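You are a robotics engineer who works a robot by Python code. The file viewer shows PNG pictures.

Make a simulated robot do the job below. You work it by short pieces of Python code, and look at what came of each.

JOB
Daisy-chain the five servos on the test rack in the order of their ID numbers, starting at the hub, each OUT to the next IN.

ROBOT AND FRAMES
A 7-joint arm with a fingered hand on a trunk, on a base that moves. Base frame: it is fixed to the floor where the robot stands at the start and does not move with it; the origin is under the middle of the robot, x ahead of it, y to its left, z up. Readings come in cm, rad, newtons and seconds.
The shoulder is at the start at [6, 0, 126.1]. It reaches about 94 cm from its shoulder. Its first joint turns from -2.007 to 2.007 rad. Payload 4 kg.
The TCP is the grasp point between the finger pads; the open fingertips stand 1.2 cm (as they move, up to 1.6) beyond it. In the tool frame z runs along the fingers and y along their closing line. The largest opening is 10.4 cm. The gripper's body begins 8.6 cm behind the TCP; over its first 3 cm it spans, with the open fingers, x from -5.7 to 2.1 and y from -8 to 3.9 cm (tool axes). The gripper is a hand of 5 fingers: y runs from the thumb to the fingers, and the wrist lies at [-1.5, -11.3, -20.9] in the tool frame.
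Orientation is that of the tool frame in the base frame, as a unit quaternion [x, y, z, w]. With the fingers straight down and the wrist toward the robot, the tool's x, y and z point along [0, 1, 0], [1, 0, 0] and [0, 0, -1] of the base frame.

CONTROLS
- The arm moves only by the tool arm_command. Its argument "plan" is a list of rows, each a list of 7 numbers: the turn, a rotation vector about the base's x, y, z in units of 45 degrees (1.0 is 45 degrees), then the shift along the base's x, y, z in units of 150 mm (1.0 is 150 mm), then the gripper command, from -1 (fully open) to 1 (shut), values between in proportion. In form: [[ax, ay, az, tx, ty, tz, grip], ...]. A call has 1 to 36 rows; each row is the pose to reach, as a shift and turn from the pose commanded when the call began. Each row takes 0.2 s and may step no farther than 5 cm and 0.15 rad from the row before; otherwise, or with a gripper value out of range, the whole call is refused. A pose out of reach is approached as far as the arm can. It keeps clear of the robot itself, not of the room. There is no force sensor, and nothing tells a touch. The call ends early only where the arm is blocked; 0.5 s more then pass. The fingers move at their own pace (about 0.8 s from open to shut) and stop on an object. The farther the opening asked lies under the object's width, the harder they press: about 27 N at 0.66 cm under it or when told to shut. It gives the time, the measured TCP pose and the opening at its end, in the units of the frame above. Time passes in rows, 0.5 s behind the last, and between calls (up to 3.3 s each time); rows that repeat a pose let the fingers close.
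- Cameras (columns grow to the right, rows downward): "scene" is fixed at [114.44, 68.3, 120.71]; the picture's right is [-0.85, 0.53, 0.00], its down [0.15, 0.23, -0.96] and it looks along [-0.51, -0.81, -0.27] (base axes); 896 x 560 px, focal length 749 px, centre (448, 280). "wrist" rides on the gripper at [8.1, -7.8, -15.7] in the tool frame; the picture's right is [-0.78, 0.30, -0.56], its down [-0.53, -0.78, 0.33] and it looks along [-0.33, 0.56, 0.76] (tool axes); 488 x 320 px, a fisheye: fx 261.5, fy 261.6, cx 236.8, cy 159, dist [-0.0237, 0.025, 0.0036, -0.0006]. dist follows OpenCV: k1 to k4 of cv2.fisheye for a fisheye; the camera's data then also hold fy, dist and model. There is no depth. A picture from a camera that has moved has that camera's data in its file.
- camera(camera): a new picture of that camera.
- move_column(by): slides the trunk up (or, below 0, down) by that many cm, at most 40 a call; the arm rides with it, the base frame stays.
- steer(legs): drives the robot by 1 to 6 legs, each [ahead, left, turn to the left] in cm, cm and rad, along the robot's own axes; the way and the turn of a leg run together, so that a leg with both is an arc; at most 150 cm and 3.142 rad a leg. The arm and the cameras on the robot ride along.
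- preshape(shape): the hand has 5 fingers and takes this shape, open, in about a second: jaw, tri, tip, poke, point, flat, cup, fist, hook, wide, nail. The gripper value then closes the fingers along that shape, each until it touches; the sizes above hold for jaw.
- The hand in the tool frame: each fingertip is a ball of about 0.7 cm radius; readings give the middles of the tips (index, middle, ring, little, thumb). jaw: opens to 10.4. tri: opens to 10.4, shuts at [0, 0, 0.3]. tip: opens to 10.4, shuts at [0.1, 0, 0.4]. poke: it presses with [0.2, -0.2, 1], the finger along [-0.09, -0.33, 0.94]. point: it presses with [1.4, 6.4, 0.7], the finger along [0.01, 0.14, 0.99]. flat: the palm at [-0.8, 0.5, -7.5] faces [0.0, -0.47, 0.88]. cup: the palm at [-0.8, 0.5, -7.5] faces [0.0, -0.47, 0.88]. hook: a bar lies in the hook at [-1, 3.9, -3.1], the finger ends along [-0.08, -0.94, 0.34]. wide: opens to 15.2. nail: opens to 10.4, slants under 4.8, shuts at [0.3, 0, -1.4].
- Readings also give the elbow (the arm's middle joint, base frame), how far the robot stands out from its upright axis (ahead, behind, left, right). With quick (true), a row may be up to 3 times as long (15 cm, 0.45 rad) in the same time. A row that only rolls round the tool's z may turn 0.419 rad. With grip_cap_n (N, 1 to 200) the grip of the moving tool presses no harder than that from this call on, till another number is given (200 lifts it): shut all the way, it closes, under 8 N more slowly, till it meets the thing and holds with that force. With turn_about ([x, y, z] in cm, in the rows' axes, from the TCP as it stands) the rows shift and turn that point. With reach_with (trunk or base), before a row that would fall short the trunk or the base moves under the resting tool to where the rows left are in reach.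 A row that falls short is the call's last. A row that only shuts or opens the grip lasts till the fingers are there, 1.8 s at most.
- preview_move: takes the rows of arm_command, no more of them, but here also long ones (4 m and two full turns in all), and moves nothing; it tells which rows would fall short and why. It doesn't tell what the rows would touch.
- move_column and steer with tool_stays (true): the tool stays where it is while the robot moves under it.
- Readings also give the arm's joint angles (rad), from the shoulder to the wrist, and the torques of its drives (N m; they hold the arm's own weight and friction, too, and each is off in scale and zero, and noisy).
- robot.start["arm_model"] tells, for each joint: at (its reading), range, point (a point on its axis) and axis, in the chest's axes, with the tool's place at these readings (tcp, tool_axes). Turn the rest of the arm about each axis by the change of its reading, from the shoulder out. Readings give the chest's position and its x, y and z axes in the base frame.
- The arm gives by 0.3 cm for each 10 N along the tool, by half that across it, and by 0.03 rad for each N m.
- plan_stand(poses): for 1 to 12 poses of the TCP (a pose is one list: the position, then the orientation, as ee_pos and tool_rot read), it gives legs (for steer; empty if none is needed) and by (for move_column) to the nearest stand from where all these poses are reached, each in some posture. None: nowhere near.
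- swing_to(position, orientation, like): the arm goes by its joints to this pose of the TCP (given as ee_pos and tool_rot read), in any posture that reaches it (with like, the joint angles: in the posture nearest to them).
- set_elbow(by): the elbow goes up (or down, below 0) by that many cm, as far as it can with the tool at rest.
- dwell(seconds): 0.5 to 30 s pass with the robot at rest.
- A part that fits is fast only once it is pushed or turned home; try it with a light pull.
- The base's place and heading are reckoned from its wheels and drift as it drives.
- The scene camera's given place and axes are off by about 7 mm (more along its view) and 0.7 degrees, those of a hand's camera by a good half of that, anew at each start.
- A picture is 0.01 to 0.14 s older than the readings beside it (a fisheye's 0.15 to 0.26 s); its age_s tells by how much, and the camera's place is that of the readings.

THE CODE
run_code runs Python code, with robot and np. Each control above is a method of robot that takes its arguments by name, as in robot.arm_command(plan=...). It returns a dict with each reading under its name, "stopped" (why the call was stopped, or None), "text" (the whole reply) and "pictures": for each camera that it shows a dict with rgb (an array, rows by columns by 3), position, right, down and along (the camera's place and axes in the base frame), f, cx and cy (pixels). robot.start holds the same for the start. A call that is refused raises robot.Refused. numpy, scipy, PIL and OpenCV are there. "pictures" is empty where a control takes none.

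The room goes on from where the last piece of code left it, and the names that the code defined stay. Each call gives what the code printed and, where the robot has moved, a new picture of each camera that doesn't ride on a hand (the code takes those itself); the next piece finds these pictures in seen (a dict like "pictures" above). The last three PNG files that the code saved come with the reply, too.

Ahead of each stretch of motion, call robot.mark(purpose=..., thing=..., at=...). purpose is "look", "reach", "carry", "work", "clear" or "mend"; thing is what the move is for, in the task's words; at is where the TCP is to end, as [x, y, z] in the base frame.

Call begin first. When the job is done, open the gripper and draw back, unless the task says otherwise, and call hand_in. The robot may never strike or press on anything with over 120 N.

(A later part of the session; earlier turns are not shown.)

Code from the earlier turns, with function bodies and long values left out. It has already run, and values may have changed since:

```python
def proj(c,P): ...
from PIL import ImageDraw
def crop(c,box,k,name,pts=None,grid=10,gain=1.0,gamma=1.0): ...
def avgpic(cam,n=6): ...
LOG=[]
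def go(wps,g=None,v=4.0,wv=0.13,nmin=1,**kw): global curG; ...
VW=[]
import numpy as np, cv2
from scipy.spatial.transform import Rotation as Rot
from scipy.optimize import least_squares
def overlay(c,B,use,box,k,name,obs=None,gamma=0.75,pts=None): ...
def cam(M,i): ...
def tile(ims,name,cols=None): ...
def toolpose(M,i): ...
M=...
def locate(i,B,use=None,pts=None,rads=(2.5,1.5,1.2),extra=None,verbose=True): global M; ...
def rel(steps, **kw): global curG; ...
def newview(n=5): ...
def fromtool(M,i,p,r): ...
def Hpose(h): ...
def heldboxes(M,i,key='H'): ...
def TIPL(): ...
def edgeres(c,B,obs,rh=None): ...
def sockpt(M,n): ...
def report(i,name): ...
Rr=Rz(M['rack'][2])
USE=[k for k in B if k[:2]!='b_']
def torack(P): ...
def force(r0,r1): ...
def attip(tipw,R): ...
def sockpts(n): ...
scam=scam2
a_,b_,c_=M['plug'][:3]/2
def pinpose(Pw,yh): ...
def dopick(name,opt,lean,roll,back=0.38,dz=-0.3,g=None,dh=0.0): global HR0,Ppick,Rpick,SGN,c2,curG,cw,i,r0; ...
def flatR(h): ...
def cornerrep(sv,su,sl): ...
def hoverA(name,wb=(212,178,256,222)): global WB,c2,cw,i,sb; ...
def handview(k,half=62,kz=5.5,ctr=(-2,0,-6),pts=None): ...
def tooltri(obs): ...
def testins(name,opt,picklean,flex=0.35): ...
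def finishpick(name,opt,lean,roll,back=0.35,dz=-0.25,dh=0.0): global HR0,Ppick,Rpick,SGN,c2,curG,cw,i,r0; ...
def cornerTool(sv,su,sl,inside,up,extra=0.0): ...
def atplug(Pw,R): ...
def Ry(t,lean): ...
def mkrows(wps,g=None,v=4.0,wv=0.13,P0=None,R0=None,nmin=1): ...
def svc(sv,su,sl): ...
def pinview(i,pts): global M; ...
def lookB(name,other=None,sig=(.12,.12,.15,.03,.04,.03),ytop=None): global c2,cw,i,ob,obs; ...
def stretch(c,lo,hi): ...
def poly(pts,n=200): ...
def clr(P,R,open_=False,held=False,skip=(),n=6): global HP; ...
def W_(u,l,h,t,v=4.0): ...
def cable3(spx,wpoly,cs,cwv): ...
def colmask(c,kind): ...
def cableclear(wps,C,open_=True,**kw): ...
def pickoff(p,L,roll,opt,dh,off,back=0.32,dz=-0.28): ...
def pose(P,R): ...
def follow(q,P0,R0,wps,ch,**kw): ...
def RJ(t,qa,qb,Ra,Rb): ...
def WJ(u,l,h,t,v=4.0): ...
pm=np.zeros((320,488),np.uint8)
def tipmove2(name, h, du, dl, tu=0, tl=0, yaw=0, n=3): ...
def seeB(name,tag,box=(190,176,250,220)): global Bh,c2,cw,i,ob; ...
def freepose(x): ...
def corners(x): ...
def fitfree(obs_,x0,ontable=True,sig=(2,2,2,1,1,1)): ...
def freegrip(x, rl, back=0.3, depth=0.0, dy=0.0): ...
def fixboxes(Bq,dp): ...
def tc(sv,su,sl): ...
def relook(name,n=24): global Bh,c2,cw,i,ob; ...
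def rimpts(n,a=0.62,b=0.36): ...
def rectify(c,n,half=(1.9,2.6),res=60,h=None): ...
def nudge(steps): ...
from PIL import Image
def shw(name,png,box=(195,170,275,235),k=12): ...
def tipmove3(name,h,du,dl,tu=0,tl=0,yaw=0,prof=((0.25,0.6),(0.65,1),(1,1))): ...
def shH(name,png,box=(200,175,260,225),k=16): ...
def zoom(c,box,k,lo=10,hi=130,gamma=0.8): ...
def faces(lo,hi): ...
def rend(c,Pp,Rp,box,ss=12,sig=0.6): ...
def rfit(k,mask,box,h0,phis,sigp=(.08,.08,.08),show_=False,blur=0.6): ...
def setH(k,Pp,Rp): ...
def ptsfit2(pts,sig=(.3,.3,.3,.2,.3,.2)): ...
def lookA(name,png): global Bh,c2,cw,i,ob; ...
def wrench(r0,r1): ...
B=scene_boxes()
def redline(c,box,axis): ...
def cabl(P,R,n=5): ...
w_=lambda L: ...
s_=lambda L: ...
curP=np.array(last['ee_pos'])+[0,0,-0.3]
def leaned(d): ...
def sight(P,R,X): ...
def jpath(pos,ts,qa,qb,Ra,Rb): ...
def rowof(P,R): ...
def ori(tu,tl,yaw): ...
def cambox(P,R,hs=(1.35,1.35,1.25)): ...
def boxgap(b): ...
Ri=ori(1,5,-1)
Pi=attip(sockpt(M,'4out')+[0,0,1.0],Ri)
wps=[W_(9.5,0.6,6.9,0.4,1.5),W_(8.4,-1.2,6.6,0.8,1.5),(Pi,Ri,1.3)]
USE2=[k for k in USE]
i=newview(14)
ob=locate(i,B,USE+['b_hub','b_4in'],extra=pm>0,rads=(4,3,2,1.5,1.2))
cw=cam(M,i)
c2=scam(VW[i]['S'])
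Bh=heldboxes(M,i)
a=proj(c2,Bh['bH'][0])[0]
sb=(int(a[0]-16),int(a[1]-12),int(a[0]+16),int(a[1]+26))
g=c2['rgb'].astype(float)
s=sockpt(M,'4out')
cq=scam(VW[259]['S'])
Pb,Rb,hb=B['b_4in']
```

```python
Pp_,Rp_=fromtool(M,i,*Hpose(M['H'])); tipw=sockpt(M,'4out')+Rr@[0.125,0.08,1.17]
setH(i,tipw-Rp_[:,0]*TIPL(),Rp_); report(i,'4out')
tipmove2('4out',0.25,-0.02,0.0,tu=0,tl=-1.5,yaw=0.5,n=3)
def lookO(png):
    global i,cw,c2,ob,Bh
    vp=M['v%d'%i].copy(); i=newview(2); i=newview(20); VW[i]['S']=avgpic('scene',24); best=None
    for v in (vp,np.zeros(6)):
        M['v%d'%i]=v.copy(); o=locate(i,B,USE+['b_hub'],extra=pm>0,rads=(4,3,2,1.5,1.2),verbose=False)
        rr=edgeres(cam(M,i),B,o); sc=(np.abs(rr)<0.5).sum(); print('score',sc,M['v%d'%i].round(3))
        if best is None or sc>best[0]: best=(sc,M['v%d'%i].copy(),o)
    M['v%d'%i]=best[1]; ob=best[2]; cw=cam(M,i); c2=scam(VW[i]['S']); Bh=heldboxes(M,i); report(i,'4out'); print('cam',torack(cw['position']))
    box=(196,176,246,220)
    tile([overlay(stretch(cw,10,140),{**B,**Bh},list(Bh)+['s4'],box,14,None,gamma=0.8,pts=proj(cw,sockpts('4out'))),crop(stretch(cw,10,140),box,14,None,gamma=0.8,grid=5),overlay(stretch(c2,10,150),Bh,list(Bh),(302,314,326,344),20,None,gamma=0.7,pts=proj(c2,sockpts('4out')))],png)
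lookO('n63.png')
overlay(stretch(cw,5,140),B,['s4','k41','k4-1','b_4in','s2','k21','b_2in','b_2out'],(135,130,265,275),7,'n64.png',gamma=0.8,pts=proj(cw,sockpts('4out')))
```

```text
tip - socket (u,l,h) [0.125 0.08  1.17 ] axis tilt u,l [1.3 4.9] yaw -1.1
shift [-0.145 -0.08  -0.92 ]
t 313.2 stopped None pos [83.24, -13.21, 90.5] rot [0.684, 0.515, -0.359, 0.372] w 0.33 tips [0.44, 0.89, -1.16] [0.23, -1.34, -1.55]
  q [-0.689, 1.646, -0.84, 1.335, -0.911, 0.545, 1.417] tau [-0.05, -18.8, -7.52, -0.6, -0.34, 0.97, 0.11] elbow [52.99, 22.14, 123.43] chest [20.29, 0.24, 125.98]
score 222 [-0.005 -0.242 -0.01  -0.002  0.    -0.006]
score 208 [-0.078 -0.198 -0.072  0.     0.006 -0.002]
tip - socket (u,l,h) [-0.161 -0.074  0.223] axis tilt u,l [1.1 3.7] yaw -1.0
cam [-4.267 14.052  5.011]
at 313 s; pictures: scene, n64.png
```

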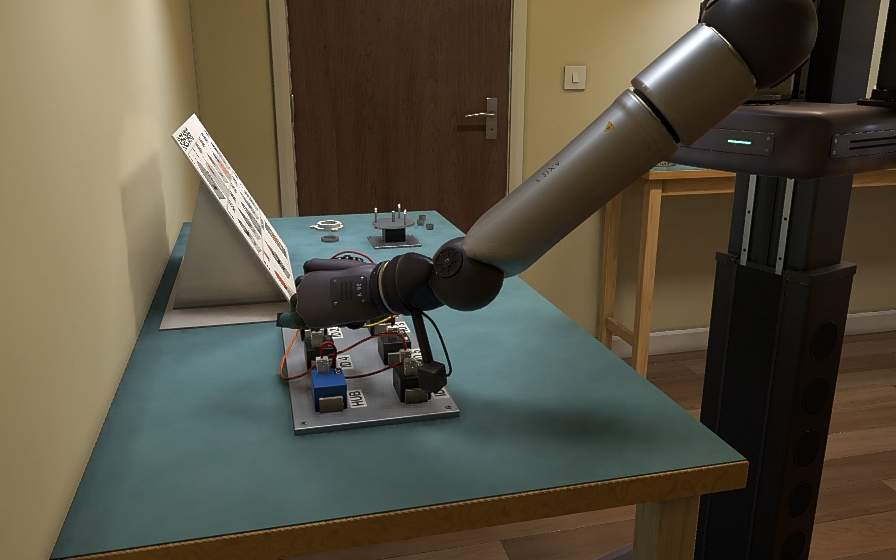

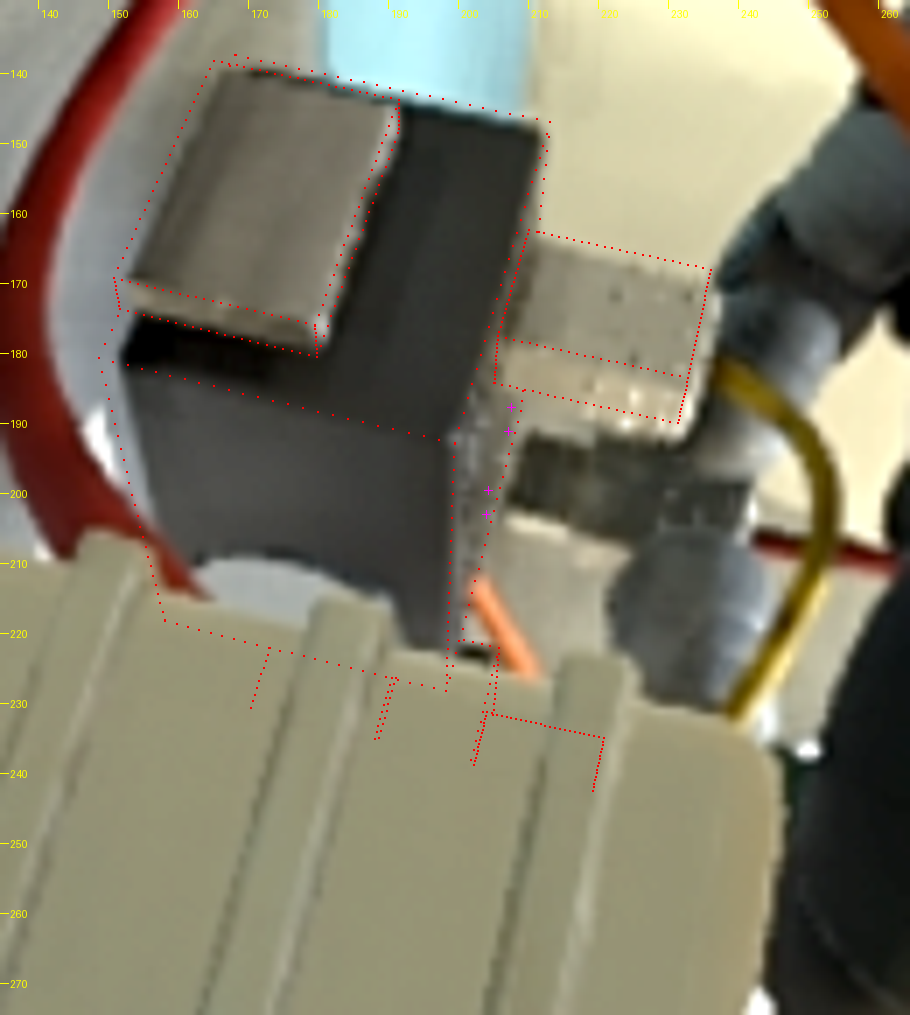

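View /workdir/runs/start0/n63.png

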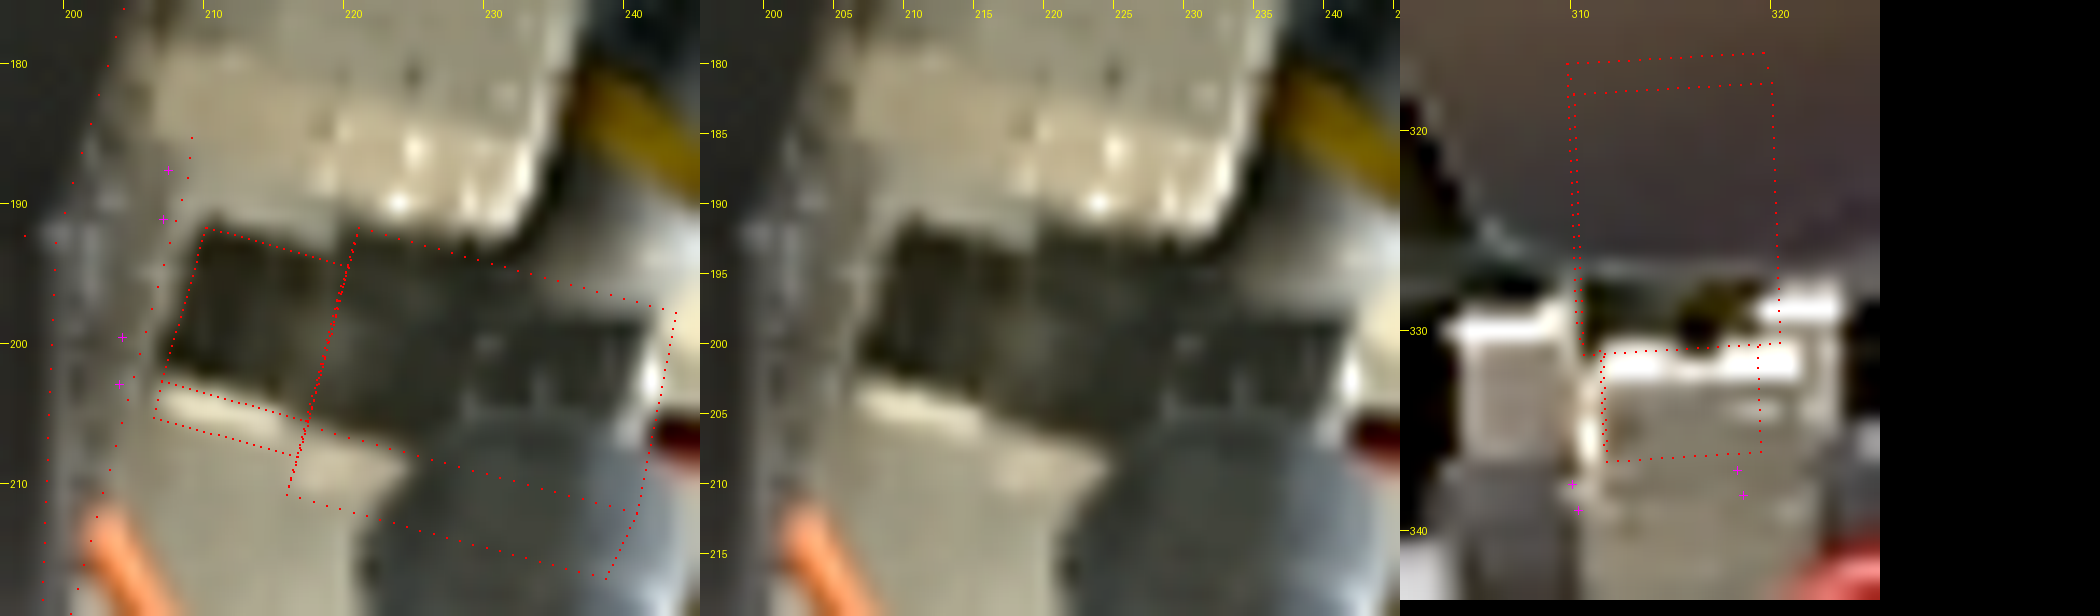

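```python
nudge([(0.12,0.07,0,0,0),(0.12,0.07,-0.08,0,0)])
lookO('n65.png')
```

```text
t 314.4 stopped None pos [83.35, -13.15, 90.3] rot [0.684, 0.517, -0.358, 0.371] w 0.33 tips [0.44, 0.89, -1.16] [0.23, -1.34, -1.55]
  q [-0.688, 1.648, -0.838, 1.332, -0.909, 0.548, 1.415] tau [0.42, -17.97, -6.98, -0.44, -0.2, 0.85, 0.03] elbow [53.26, 21.99, 123.46] chest [20.29, 0.25, 125.98]
score 207 [-0.05  -0.091  0.019 -0.005  0.006  0.001]
score 209 [-0.    -0.019 -0.007  0.001  0.003 -0.001]
tip - socket (u,l,h) [-0.132 -0.005  0.091] axis tilt u,l [1.4 3.8] yaw -0.7
cam [-4.321 14.073  4.852]
at 315 s; pictures: scene
```

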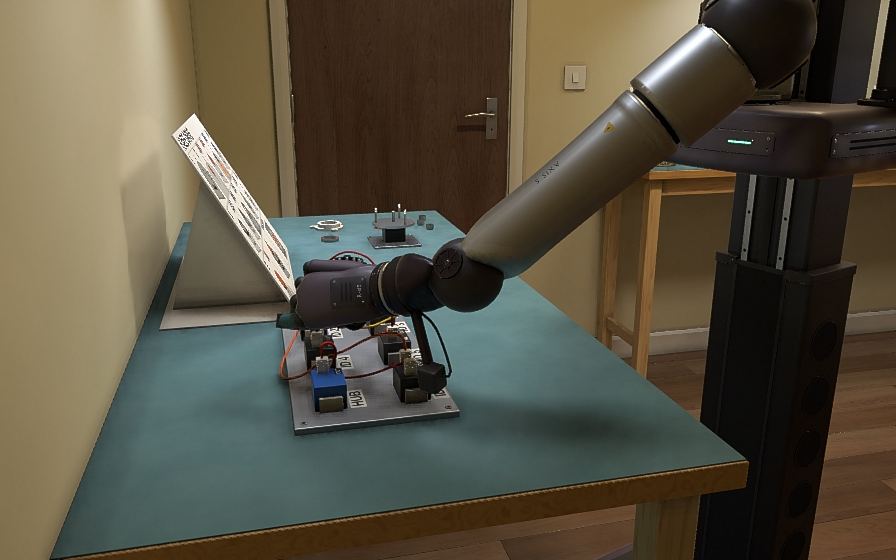

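View /workdir/runs/start0/n65.png

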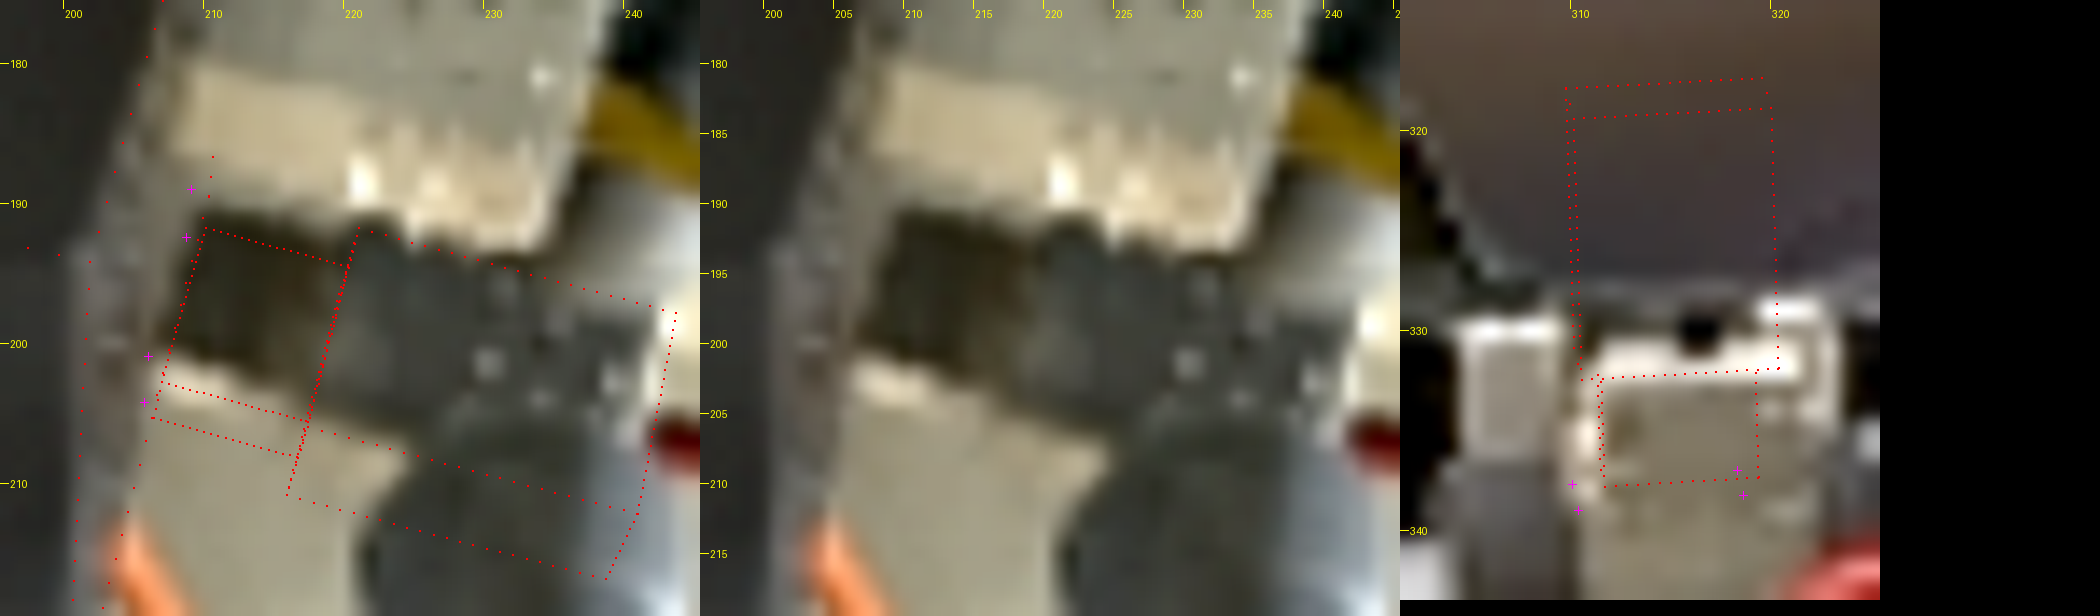

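```python
def shiftbetween(k1,k2,box,cams='w'):
    a=(VW[k1]['rgb'] if cams=='w' else VW[k1]['S']['rgb'] if isinstance(VW[k1]['S'],dict) else VW[k1]['S']).astype(np.float32).mean(2); b=(VW[k2]['rgb'] if cams=='w' else VW[k2]['S']['rgb'] if isinstance(VW[k2]['S'],dict) else VW[k2]['S']).astype(np.float32).mean(2)
    from scipy.ndimage import map_coordinates
    yy,xx=np.mgrid[box[1]:box[3],box[0]:box[2]]; A=a[box[1]:box[3],box[0]:box[2]]
    def f(x): return (x[2]*map_coordinates(b,[yy+x[1],xx+x[0]],order=3)+x[3]-A).ravel()
    return least_squares(f,[0,0,1,0],loss='soft_l1',f_scale=5).x[:2].round(2)
print(i)
for nm,bx in (('s4 top corner',(200,140,218,156)),('4in',(214,160,236,180)),('tab',(160,134,196,185)),('orange',(200,210,214,222))): print(nm,shiftbetween(i-2,i,bx))
print('scene hand',shiftbetween(i-2,i,(274,310,296,330),'s'),shiftbetween(i-2,i,(325,272,365,305),'s'),shiftbetween(i-2,i,(415,355,450,398),'s'))
print(proj(cam(M,i),[sockpt(M,'4out')])-proj(cam(M,i-2),[sockpt(M,'4out')]))
```

```text
273
s4 top corner [1.48 1.02]
4in [0.01 1.23]
tab [1.54 1.3 ]
orange [ 0.25 -0.22]
scene hand [-0.09  0.98] [-0.04  0.86] [-0.17  0.17]
[[1.727 1.322]]
at 315 s; pictures: none, as the robot has not moved
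```

```python
r0=LOG[-1]
robot.mark(purpose='work',thing='last red cable, plug into ID4 OUT',at=[float(x) for x in curP+[0,0,-1.0]])
nudge([(0.03,-0.04,-0.05,0,0),(0.03,-0.04,-0.22,0,0),(0.03,-0.04,-0.4,0,0)])
print(force(r0,LOG[-1])); lookO('n66.png')
```

```text
t 315.7 stopped None pos [83.61, -12.93, 90.14] rot [0.684, 0.517, -0.358, 0.371] w 0.31 tips [0.36, 0.92, -1.17] [0.08, -1.19, -1.52]
  q [-0.686, 1.653, -0.836, 1.323, -0.906, 0.552, 1.415] tau [-0.17, -17.28, -5.24, 0.01, 0.09, 0.53, 0.03] elbow [53.18, 22.3, 122.87] chest [20.27, 0.26, 125.98]
(array([ 2.678, -1.773,  1.326]), np.float64(2.921490385507073))
score 232 [-0.145  0.012  0.144 -0.006  0.006 -0.001]
score 231 [-0.145  0.012  0.144 -0.006  0.006 -0.001]
tip - socket (u,l,h) [-0.093 -0.04  -0.104] axis tilt u,l [1.6 3.7] yaw -1.0
cam [-4.202 14.089  4.587]
at 316 s; pictures: scene
```

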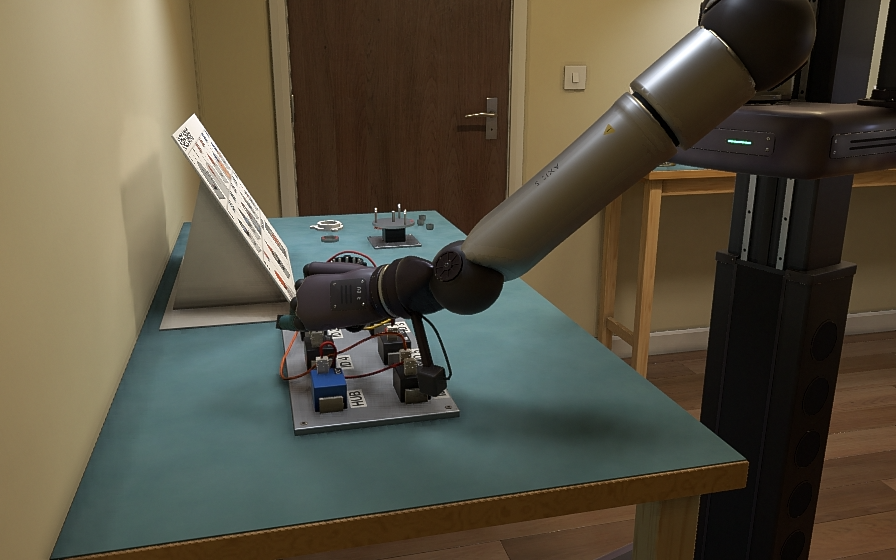

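View /workdir/runs/start0/n66.png

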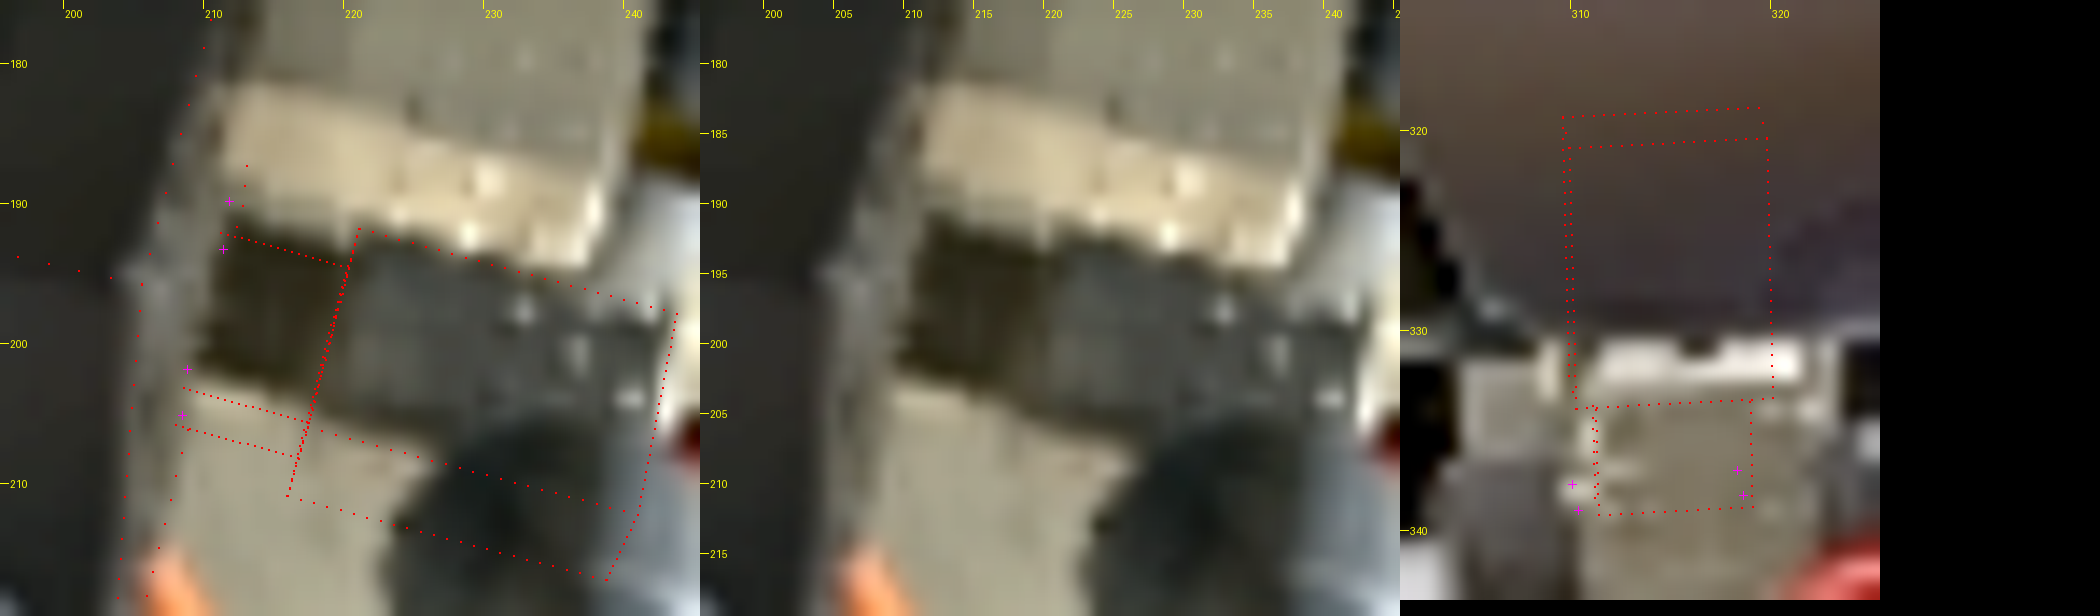

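```python
nudge([(0,0,-0.13,0.5,0),(0,0,-0.27,1,0)])
print(force(r0,LOG[-1])); lookO('n67.png')
```

```text
t 316.5 stopped None pos [83.55, -13.02, 90.05] rot [0.685, 0.511, -0.357, 0.378] w 0.31 tips [0.36, 0.92, -1.17] [-0.04, -1.14, -1.56]
  q [-0.691, 1.667, -0.843, 1.314, -0.904, 0.562, 1.429] tau [-0.06, -14.91, -2.94, -0.08, 0.67, -0.32, 0.12] elbow [53.06, 22.23, 122.52] chest [20.23, 0.25, 125.97]
(array([ 2.65 , -1.306,  6.91 ]), np.float64(8.40461091475741))
score 237 [-0.062 -0.023  0.004  0.001 -0.001 -0.003]
score 246 [-0.047 -0.056  0.032 -0.001 -0.002 -0.005]
tip - socket (u,l,h) [-0.058  0.032 -0.205] axis tilt u,l [2.  3.5] yaw -0.9
cam [-4.196 14.156  4.372]
at 317 s; pictures: scene
```

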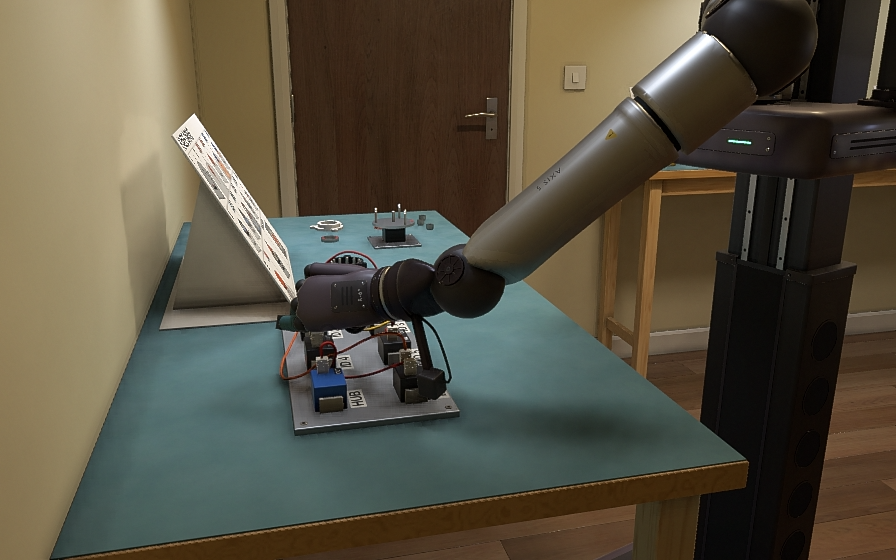

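View /workdir/runs/start0/n67.png

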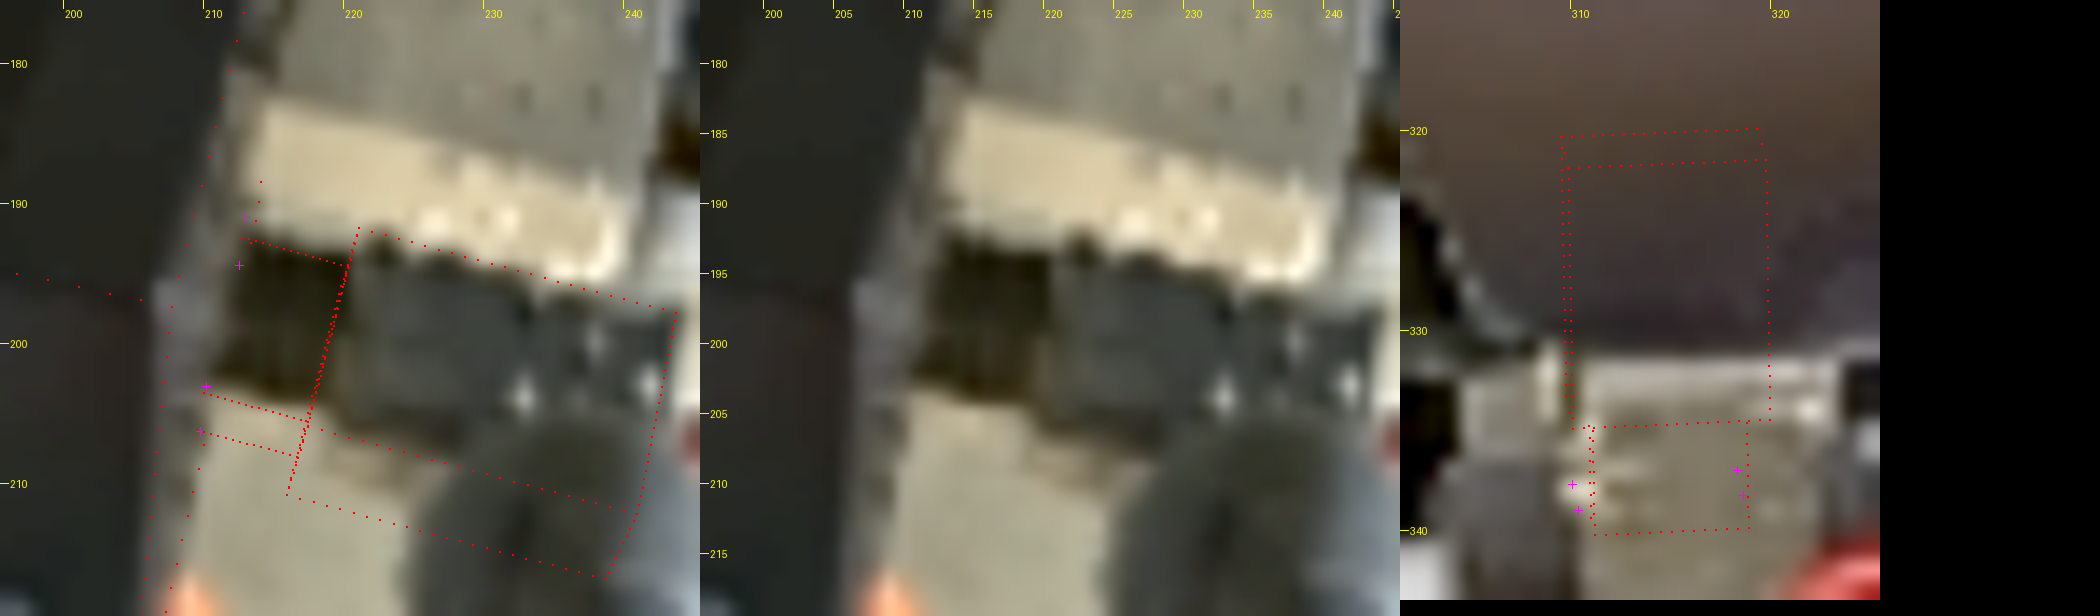

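```python
ims=[];ims2=[]
for k in (i-6,i-4,i-2,i):
    c=cam(M,k); im=crop(stretch(c,8,110),(203,185,248,216),20,None,gamma=0.7,grid=5); ImageDraw.Draw(im).text((400,22),str(k),fill=(0,255,0)); ims.append(im)
    ims2.append(crop(stretch(scam(VW[k]['S']),10,170),(302,324,326,344),19,None,gamma=0.8,grid=5))
tile(ims,'n68.png',cols=2); tile(ims2,'n69.png',cols=4)
Image.fromarray(np.clip((cw['rgb']/255.)**0.6*255,0,255).astype(np.uint8)).crop((150,100,350,260)).resize((1400,1120),Image.BICUBIC).save('n70.png')
```

```text
at 317 s; pictures: n68.png, n69.png, n70.png
```

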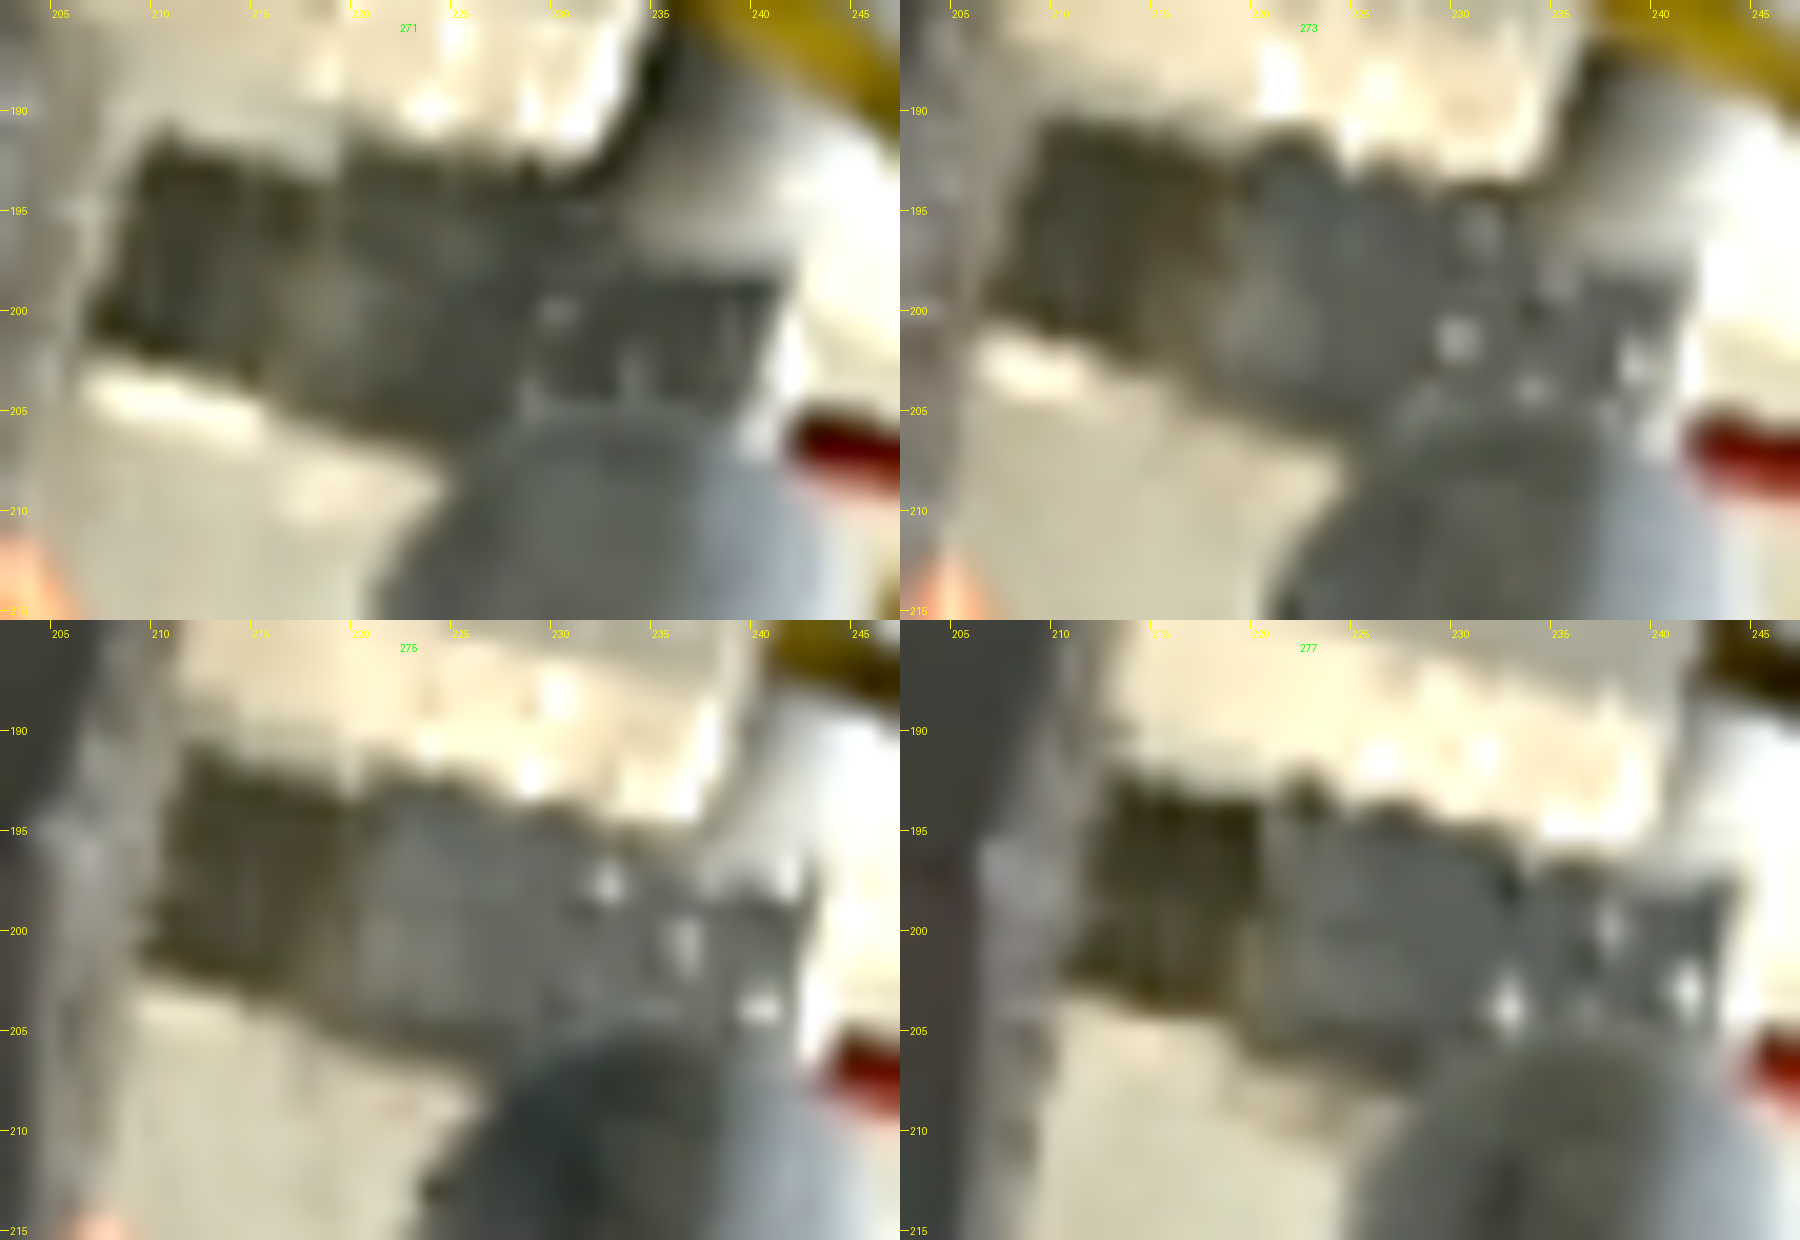

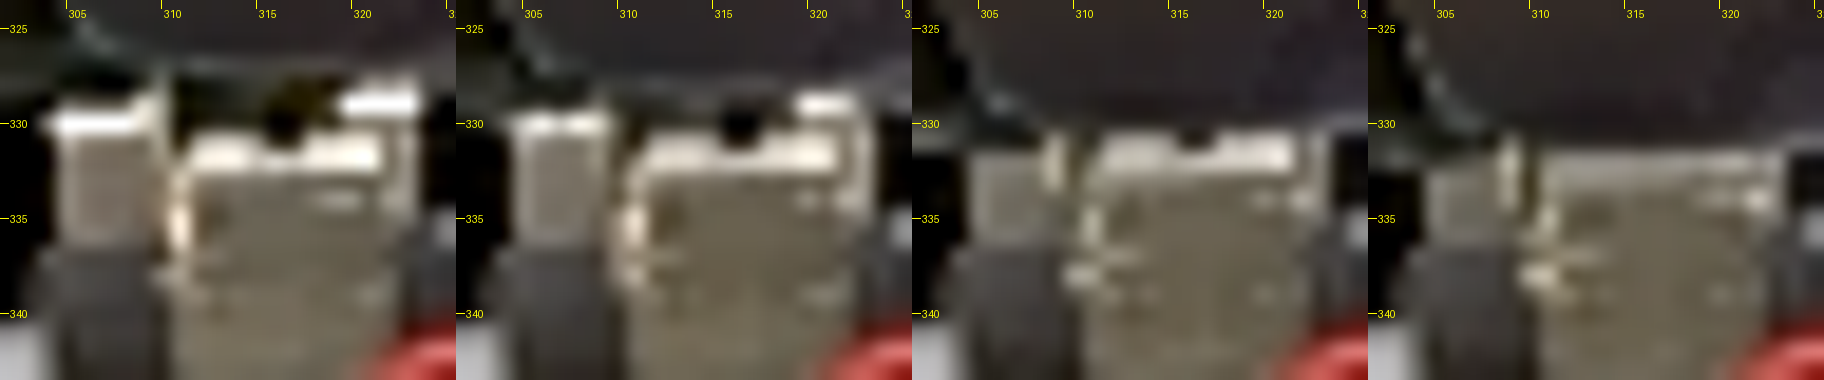

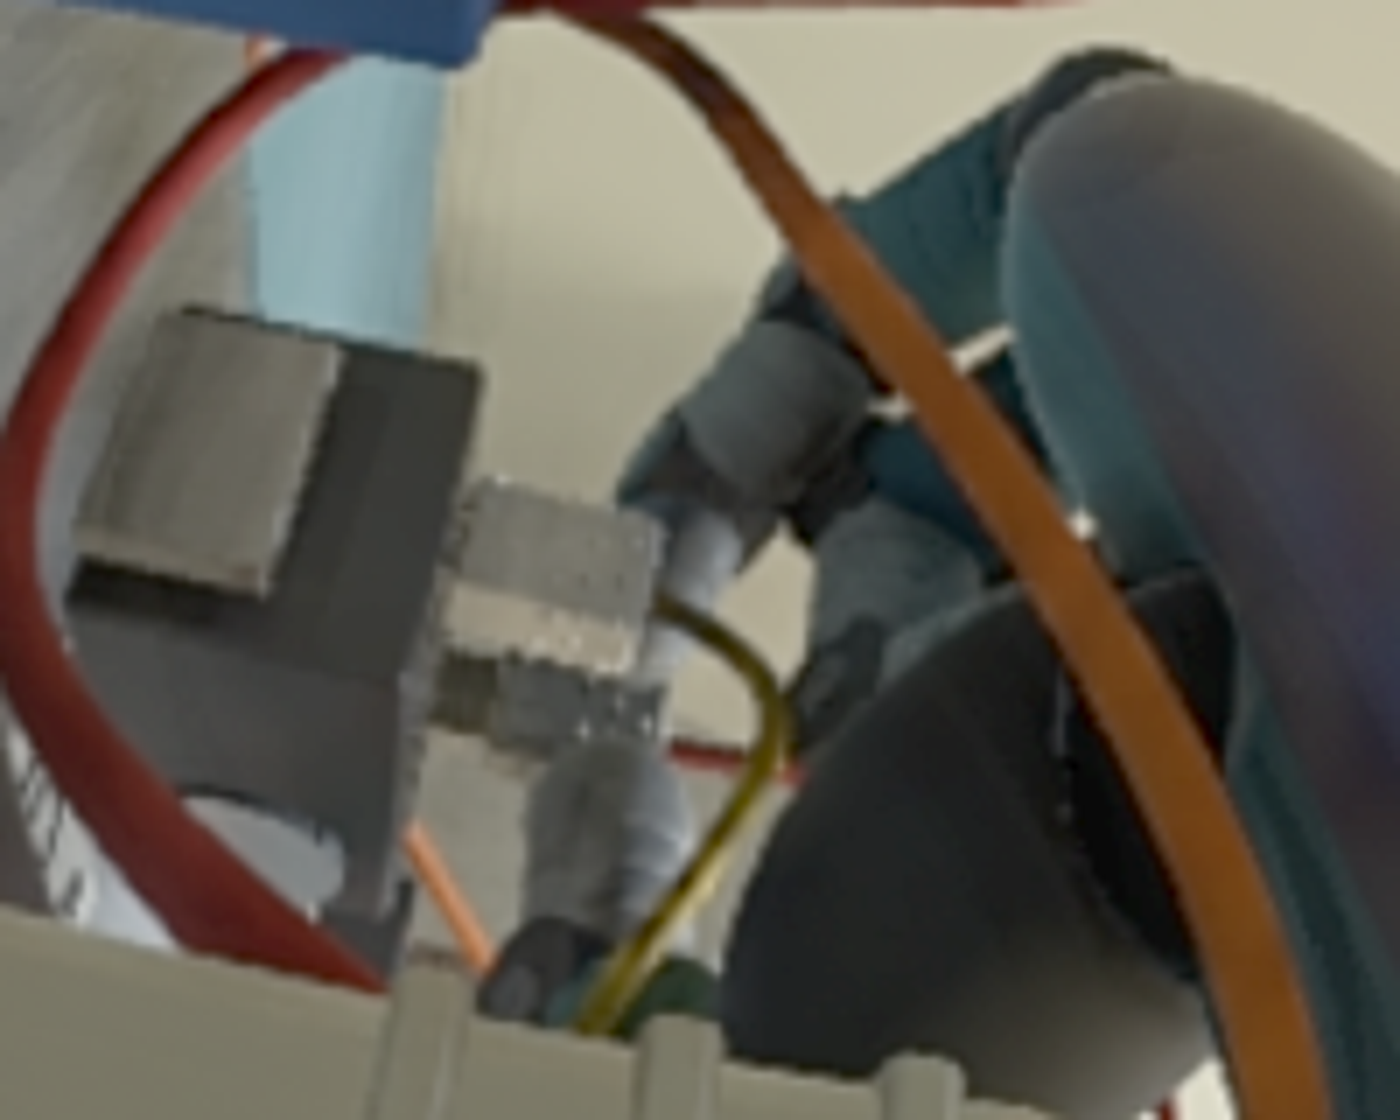

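```python
nudge([(-0.01,0.11,0,1.5,0),(-0.02,0.22,-0.04,3,0)])
print(force(r0,LOG[-1])); lookO('n71.png')
ims=[]
for k in (i-2,i):
    c=cam(M,k); im=crop(stretch(c,8,110),(203,185,252,216),19,None,gamma=0.7,grid=5,pts=proj(c,sockpts('4out'))); ImageDraw.Draw(im).text((400,22),str(k),fill=(0,255,0)); ims.append(im)
tile(ims,'n72.png')
```

```text
t 317.3 stopped None pos [83.47, -12.84, 89.9] rot [0.69, 0.499, -0.345, 0.395] w 0.28 tips [0.32, 0.94, -1.15] [-0.04, -1.14, -1.56]
  q [-0.712, 1.702, -0.866, 1.309, -0.895, 0.581, 1.487] tau [-0.6, -15.76, -2.71, -0.76, 0.47, -0.61, 0.29] elbow [52.42, 22.82, 121.42] chest [20.2, 0.25, 125.96]
(array([ 2.225, -2.434,  6.685]), np.float64(8.057900107218778))
score 166 [-0.113  0.072  0.231  0.003  0.002 -0.004]
score 169 [-0.038  0.069  0.256  0.003 -0.004 -0.009]
tip - socket (u,l,h) [ 0.072 -0.015 -0.28 ] axis tilt u,l [4.5 3.3] yaw -0.8
cam [-4.147 14.086  3.843]
at 317 s; pictures: scene, n72.png
```

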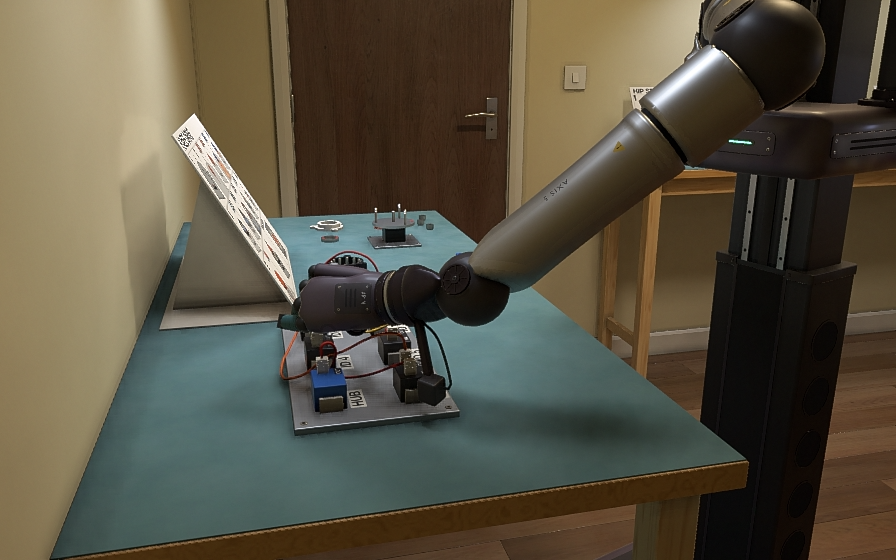

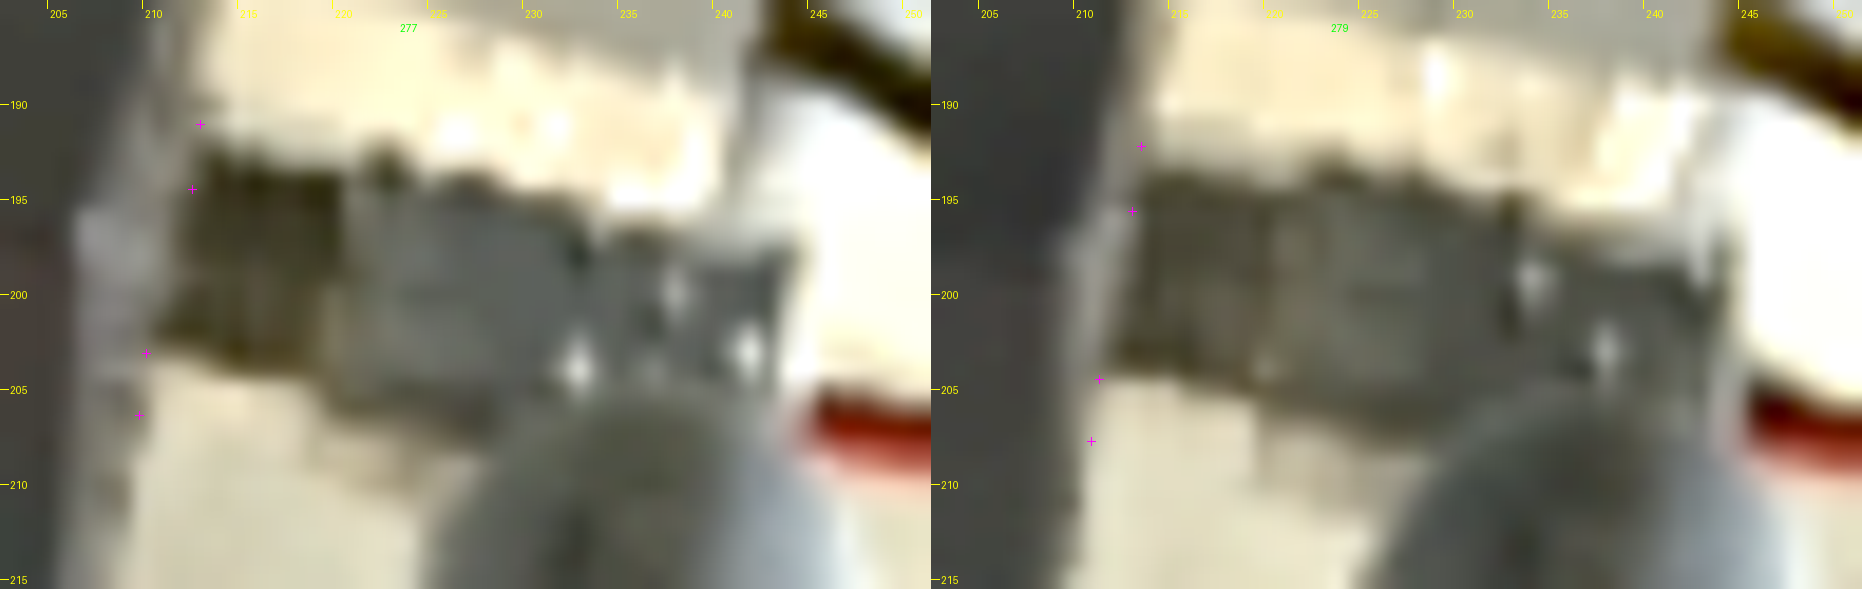

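```python
def nudge2(steps):
    Pt,Rt=toolpose(M,i); pc=Rt@Hpose(M['H'])[0]; st=[]
    for du,dl,dz,tu,tl,yaw in steps:
        rv=Rr@np.radians([tl,-tu,yaw]); Rk=Rot.from_rotvec(rv).as_matrix(); st.append((Rr@[du,dl,dz]+pc-Rk@pc,rv,None))
    return rel(st)
nudge2([(-0.02,0.02,-0.05,0,0.3,-1.7),(-0.04,0.04,-0.18,0,0.6,-3.5)])
print(force(r0,LOG[-1])); lookO('n73.png')
def cmp2(png,box=(203,185,252,216)):
    ims=[]
    for k in (i-2,i):
        c=cam(M,k); im=crop(stretch(c,8,110),box,19,None,gamma=0.7,grid=5,pts=proj(c,sockpts('4out'))); ImageDraw.Draw(im).text((400,22),str(k),fill=(0,255,0)); ims.append(im)
    tile(ims,png)
cmp2('n74.png')
```

```text
t 318.1 stopped None pos [83.32, -12.82, 89.77] rot [0.706, 0.481, -0.352, 0.383] w 0.26 tips [0.32, 0.94, -1.15] [-0.04, -1.14, -1.56]
  q [-0.677, 1.679, -0.826, 1.267, -0.859, 0.644, 1.435] tau [-1.57, -16.91, -2.34, -1.16, 0.47, -0.65, 0.26] elbow [53.03, 21.89, 122.23] chest [20.2, 0.21, 125.96]
(array([ 2.687, -4.75 ,  5.494]), np.float64(7.422265703405817))
score 275 [-0.135  0.055  0.109  0.005  0.006 -0.001]
score 269 [-0.136  0.055  0.109  0.005  0.006 -0.001]
tip - socket (u,l,h) [-0.011  0.132 -0.433] axis tilt u,l [5.4 3.7] yaw -3.7
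cam [-3.45  14.662  3.767]
at 318 s; pictures: scene, n74.png
```

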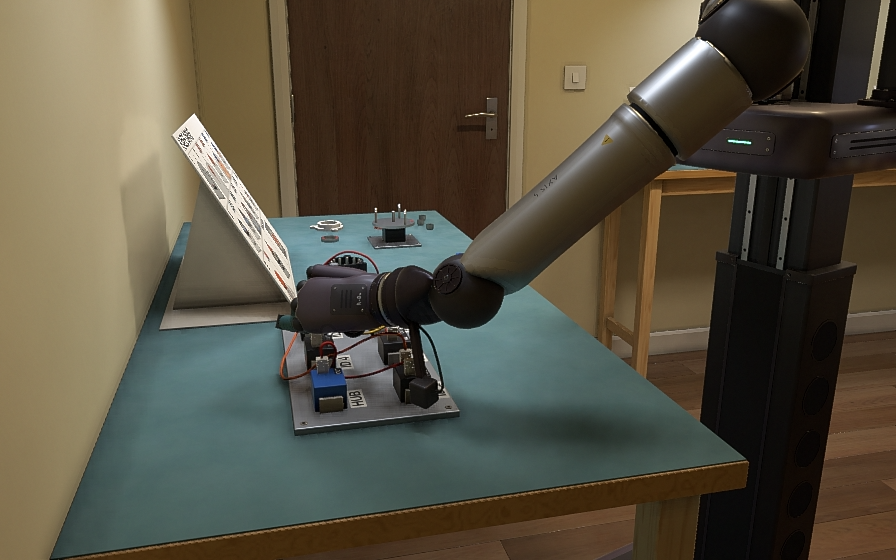

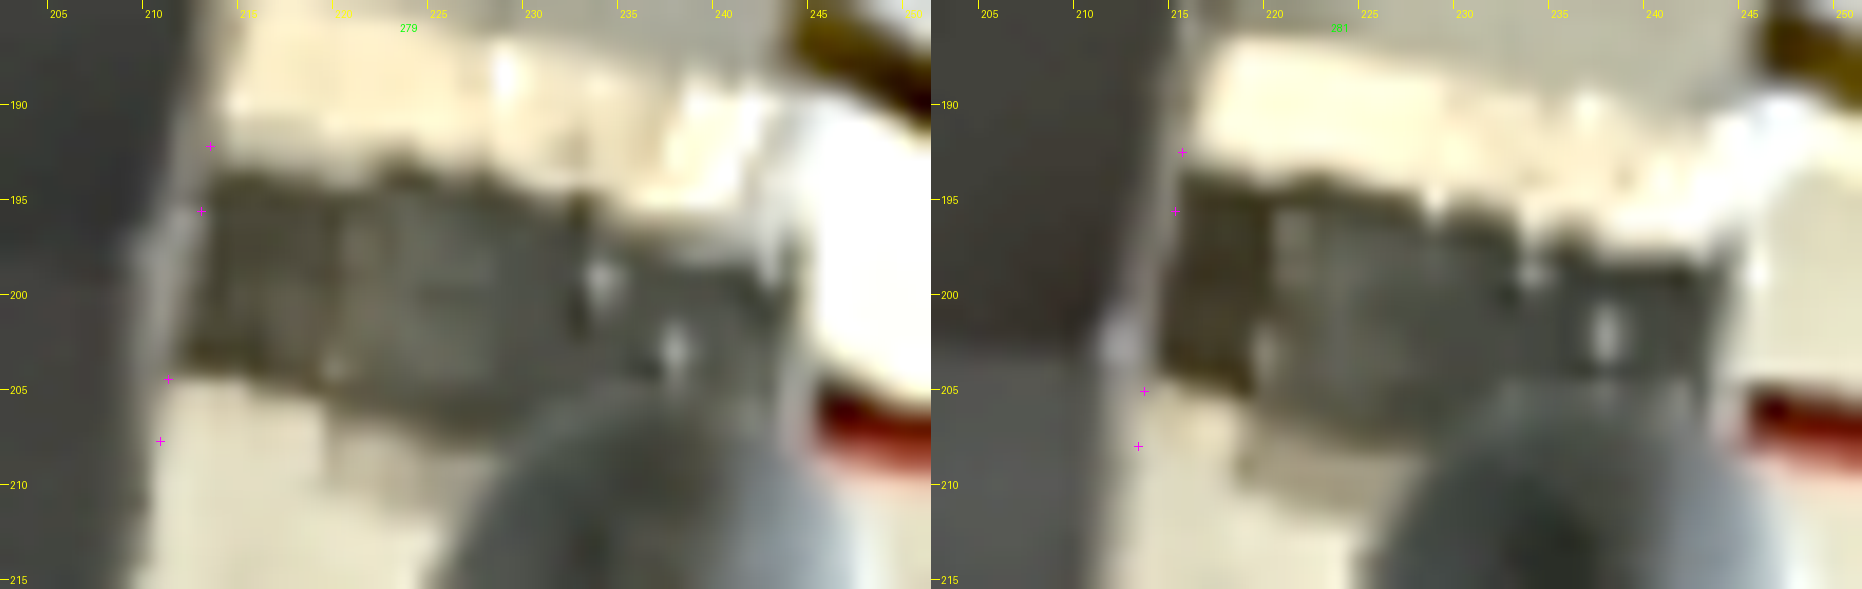

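```python
nudge2([(0,-0.03,-0.25,0,0,0),(0,-0.08,-0.55,0,0.3,-0.3)])
print(force(r0,LOG[-1])); lookO('n75.png'); cmp2('n76.png',(208,185,257,216))
```

```text
t 318.9 stopped None pos [83.34, -12.81, 89.29] rot [0.709, 0.478, -0.351, 0.381] w 0.26 tips [0.32, 0.94, -1.15] [-0.13, -1.18, -1.52]
  q [-0.668, 1.688, -0.82, 1.25, -0.85, 0.653, 1.436] tau [0.09, -15.51, -1.29, -0.75, 0.74, -1.05, 0.24] elbow [53.31, 21.42, 121.84] chest [20.12, 0.31, 125.94]
(array([ 1.457, -1.985,  9.22 ]), np.float64(10.200993828199442))
score 202 [-0.086  0.     0.091  0.004  0.005 -0.002]
score 205 [-0.084 -0.     0.09   0.004  0.005 -0.002]
tip - socket (u,l,h) [-0.013  0.184 -0.861] axis tilt u,l [5.4 4. ] yaw -4.2
cam [-3.322 14.778  3.43 ]
at 319 s; pictures: scene, n76.png
```

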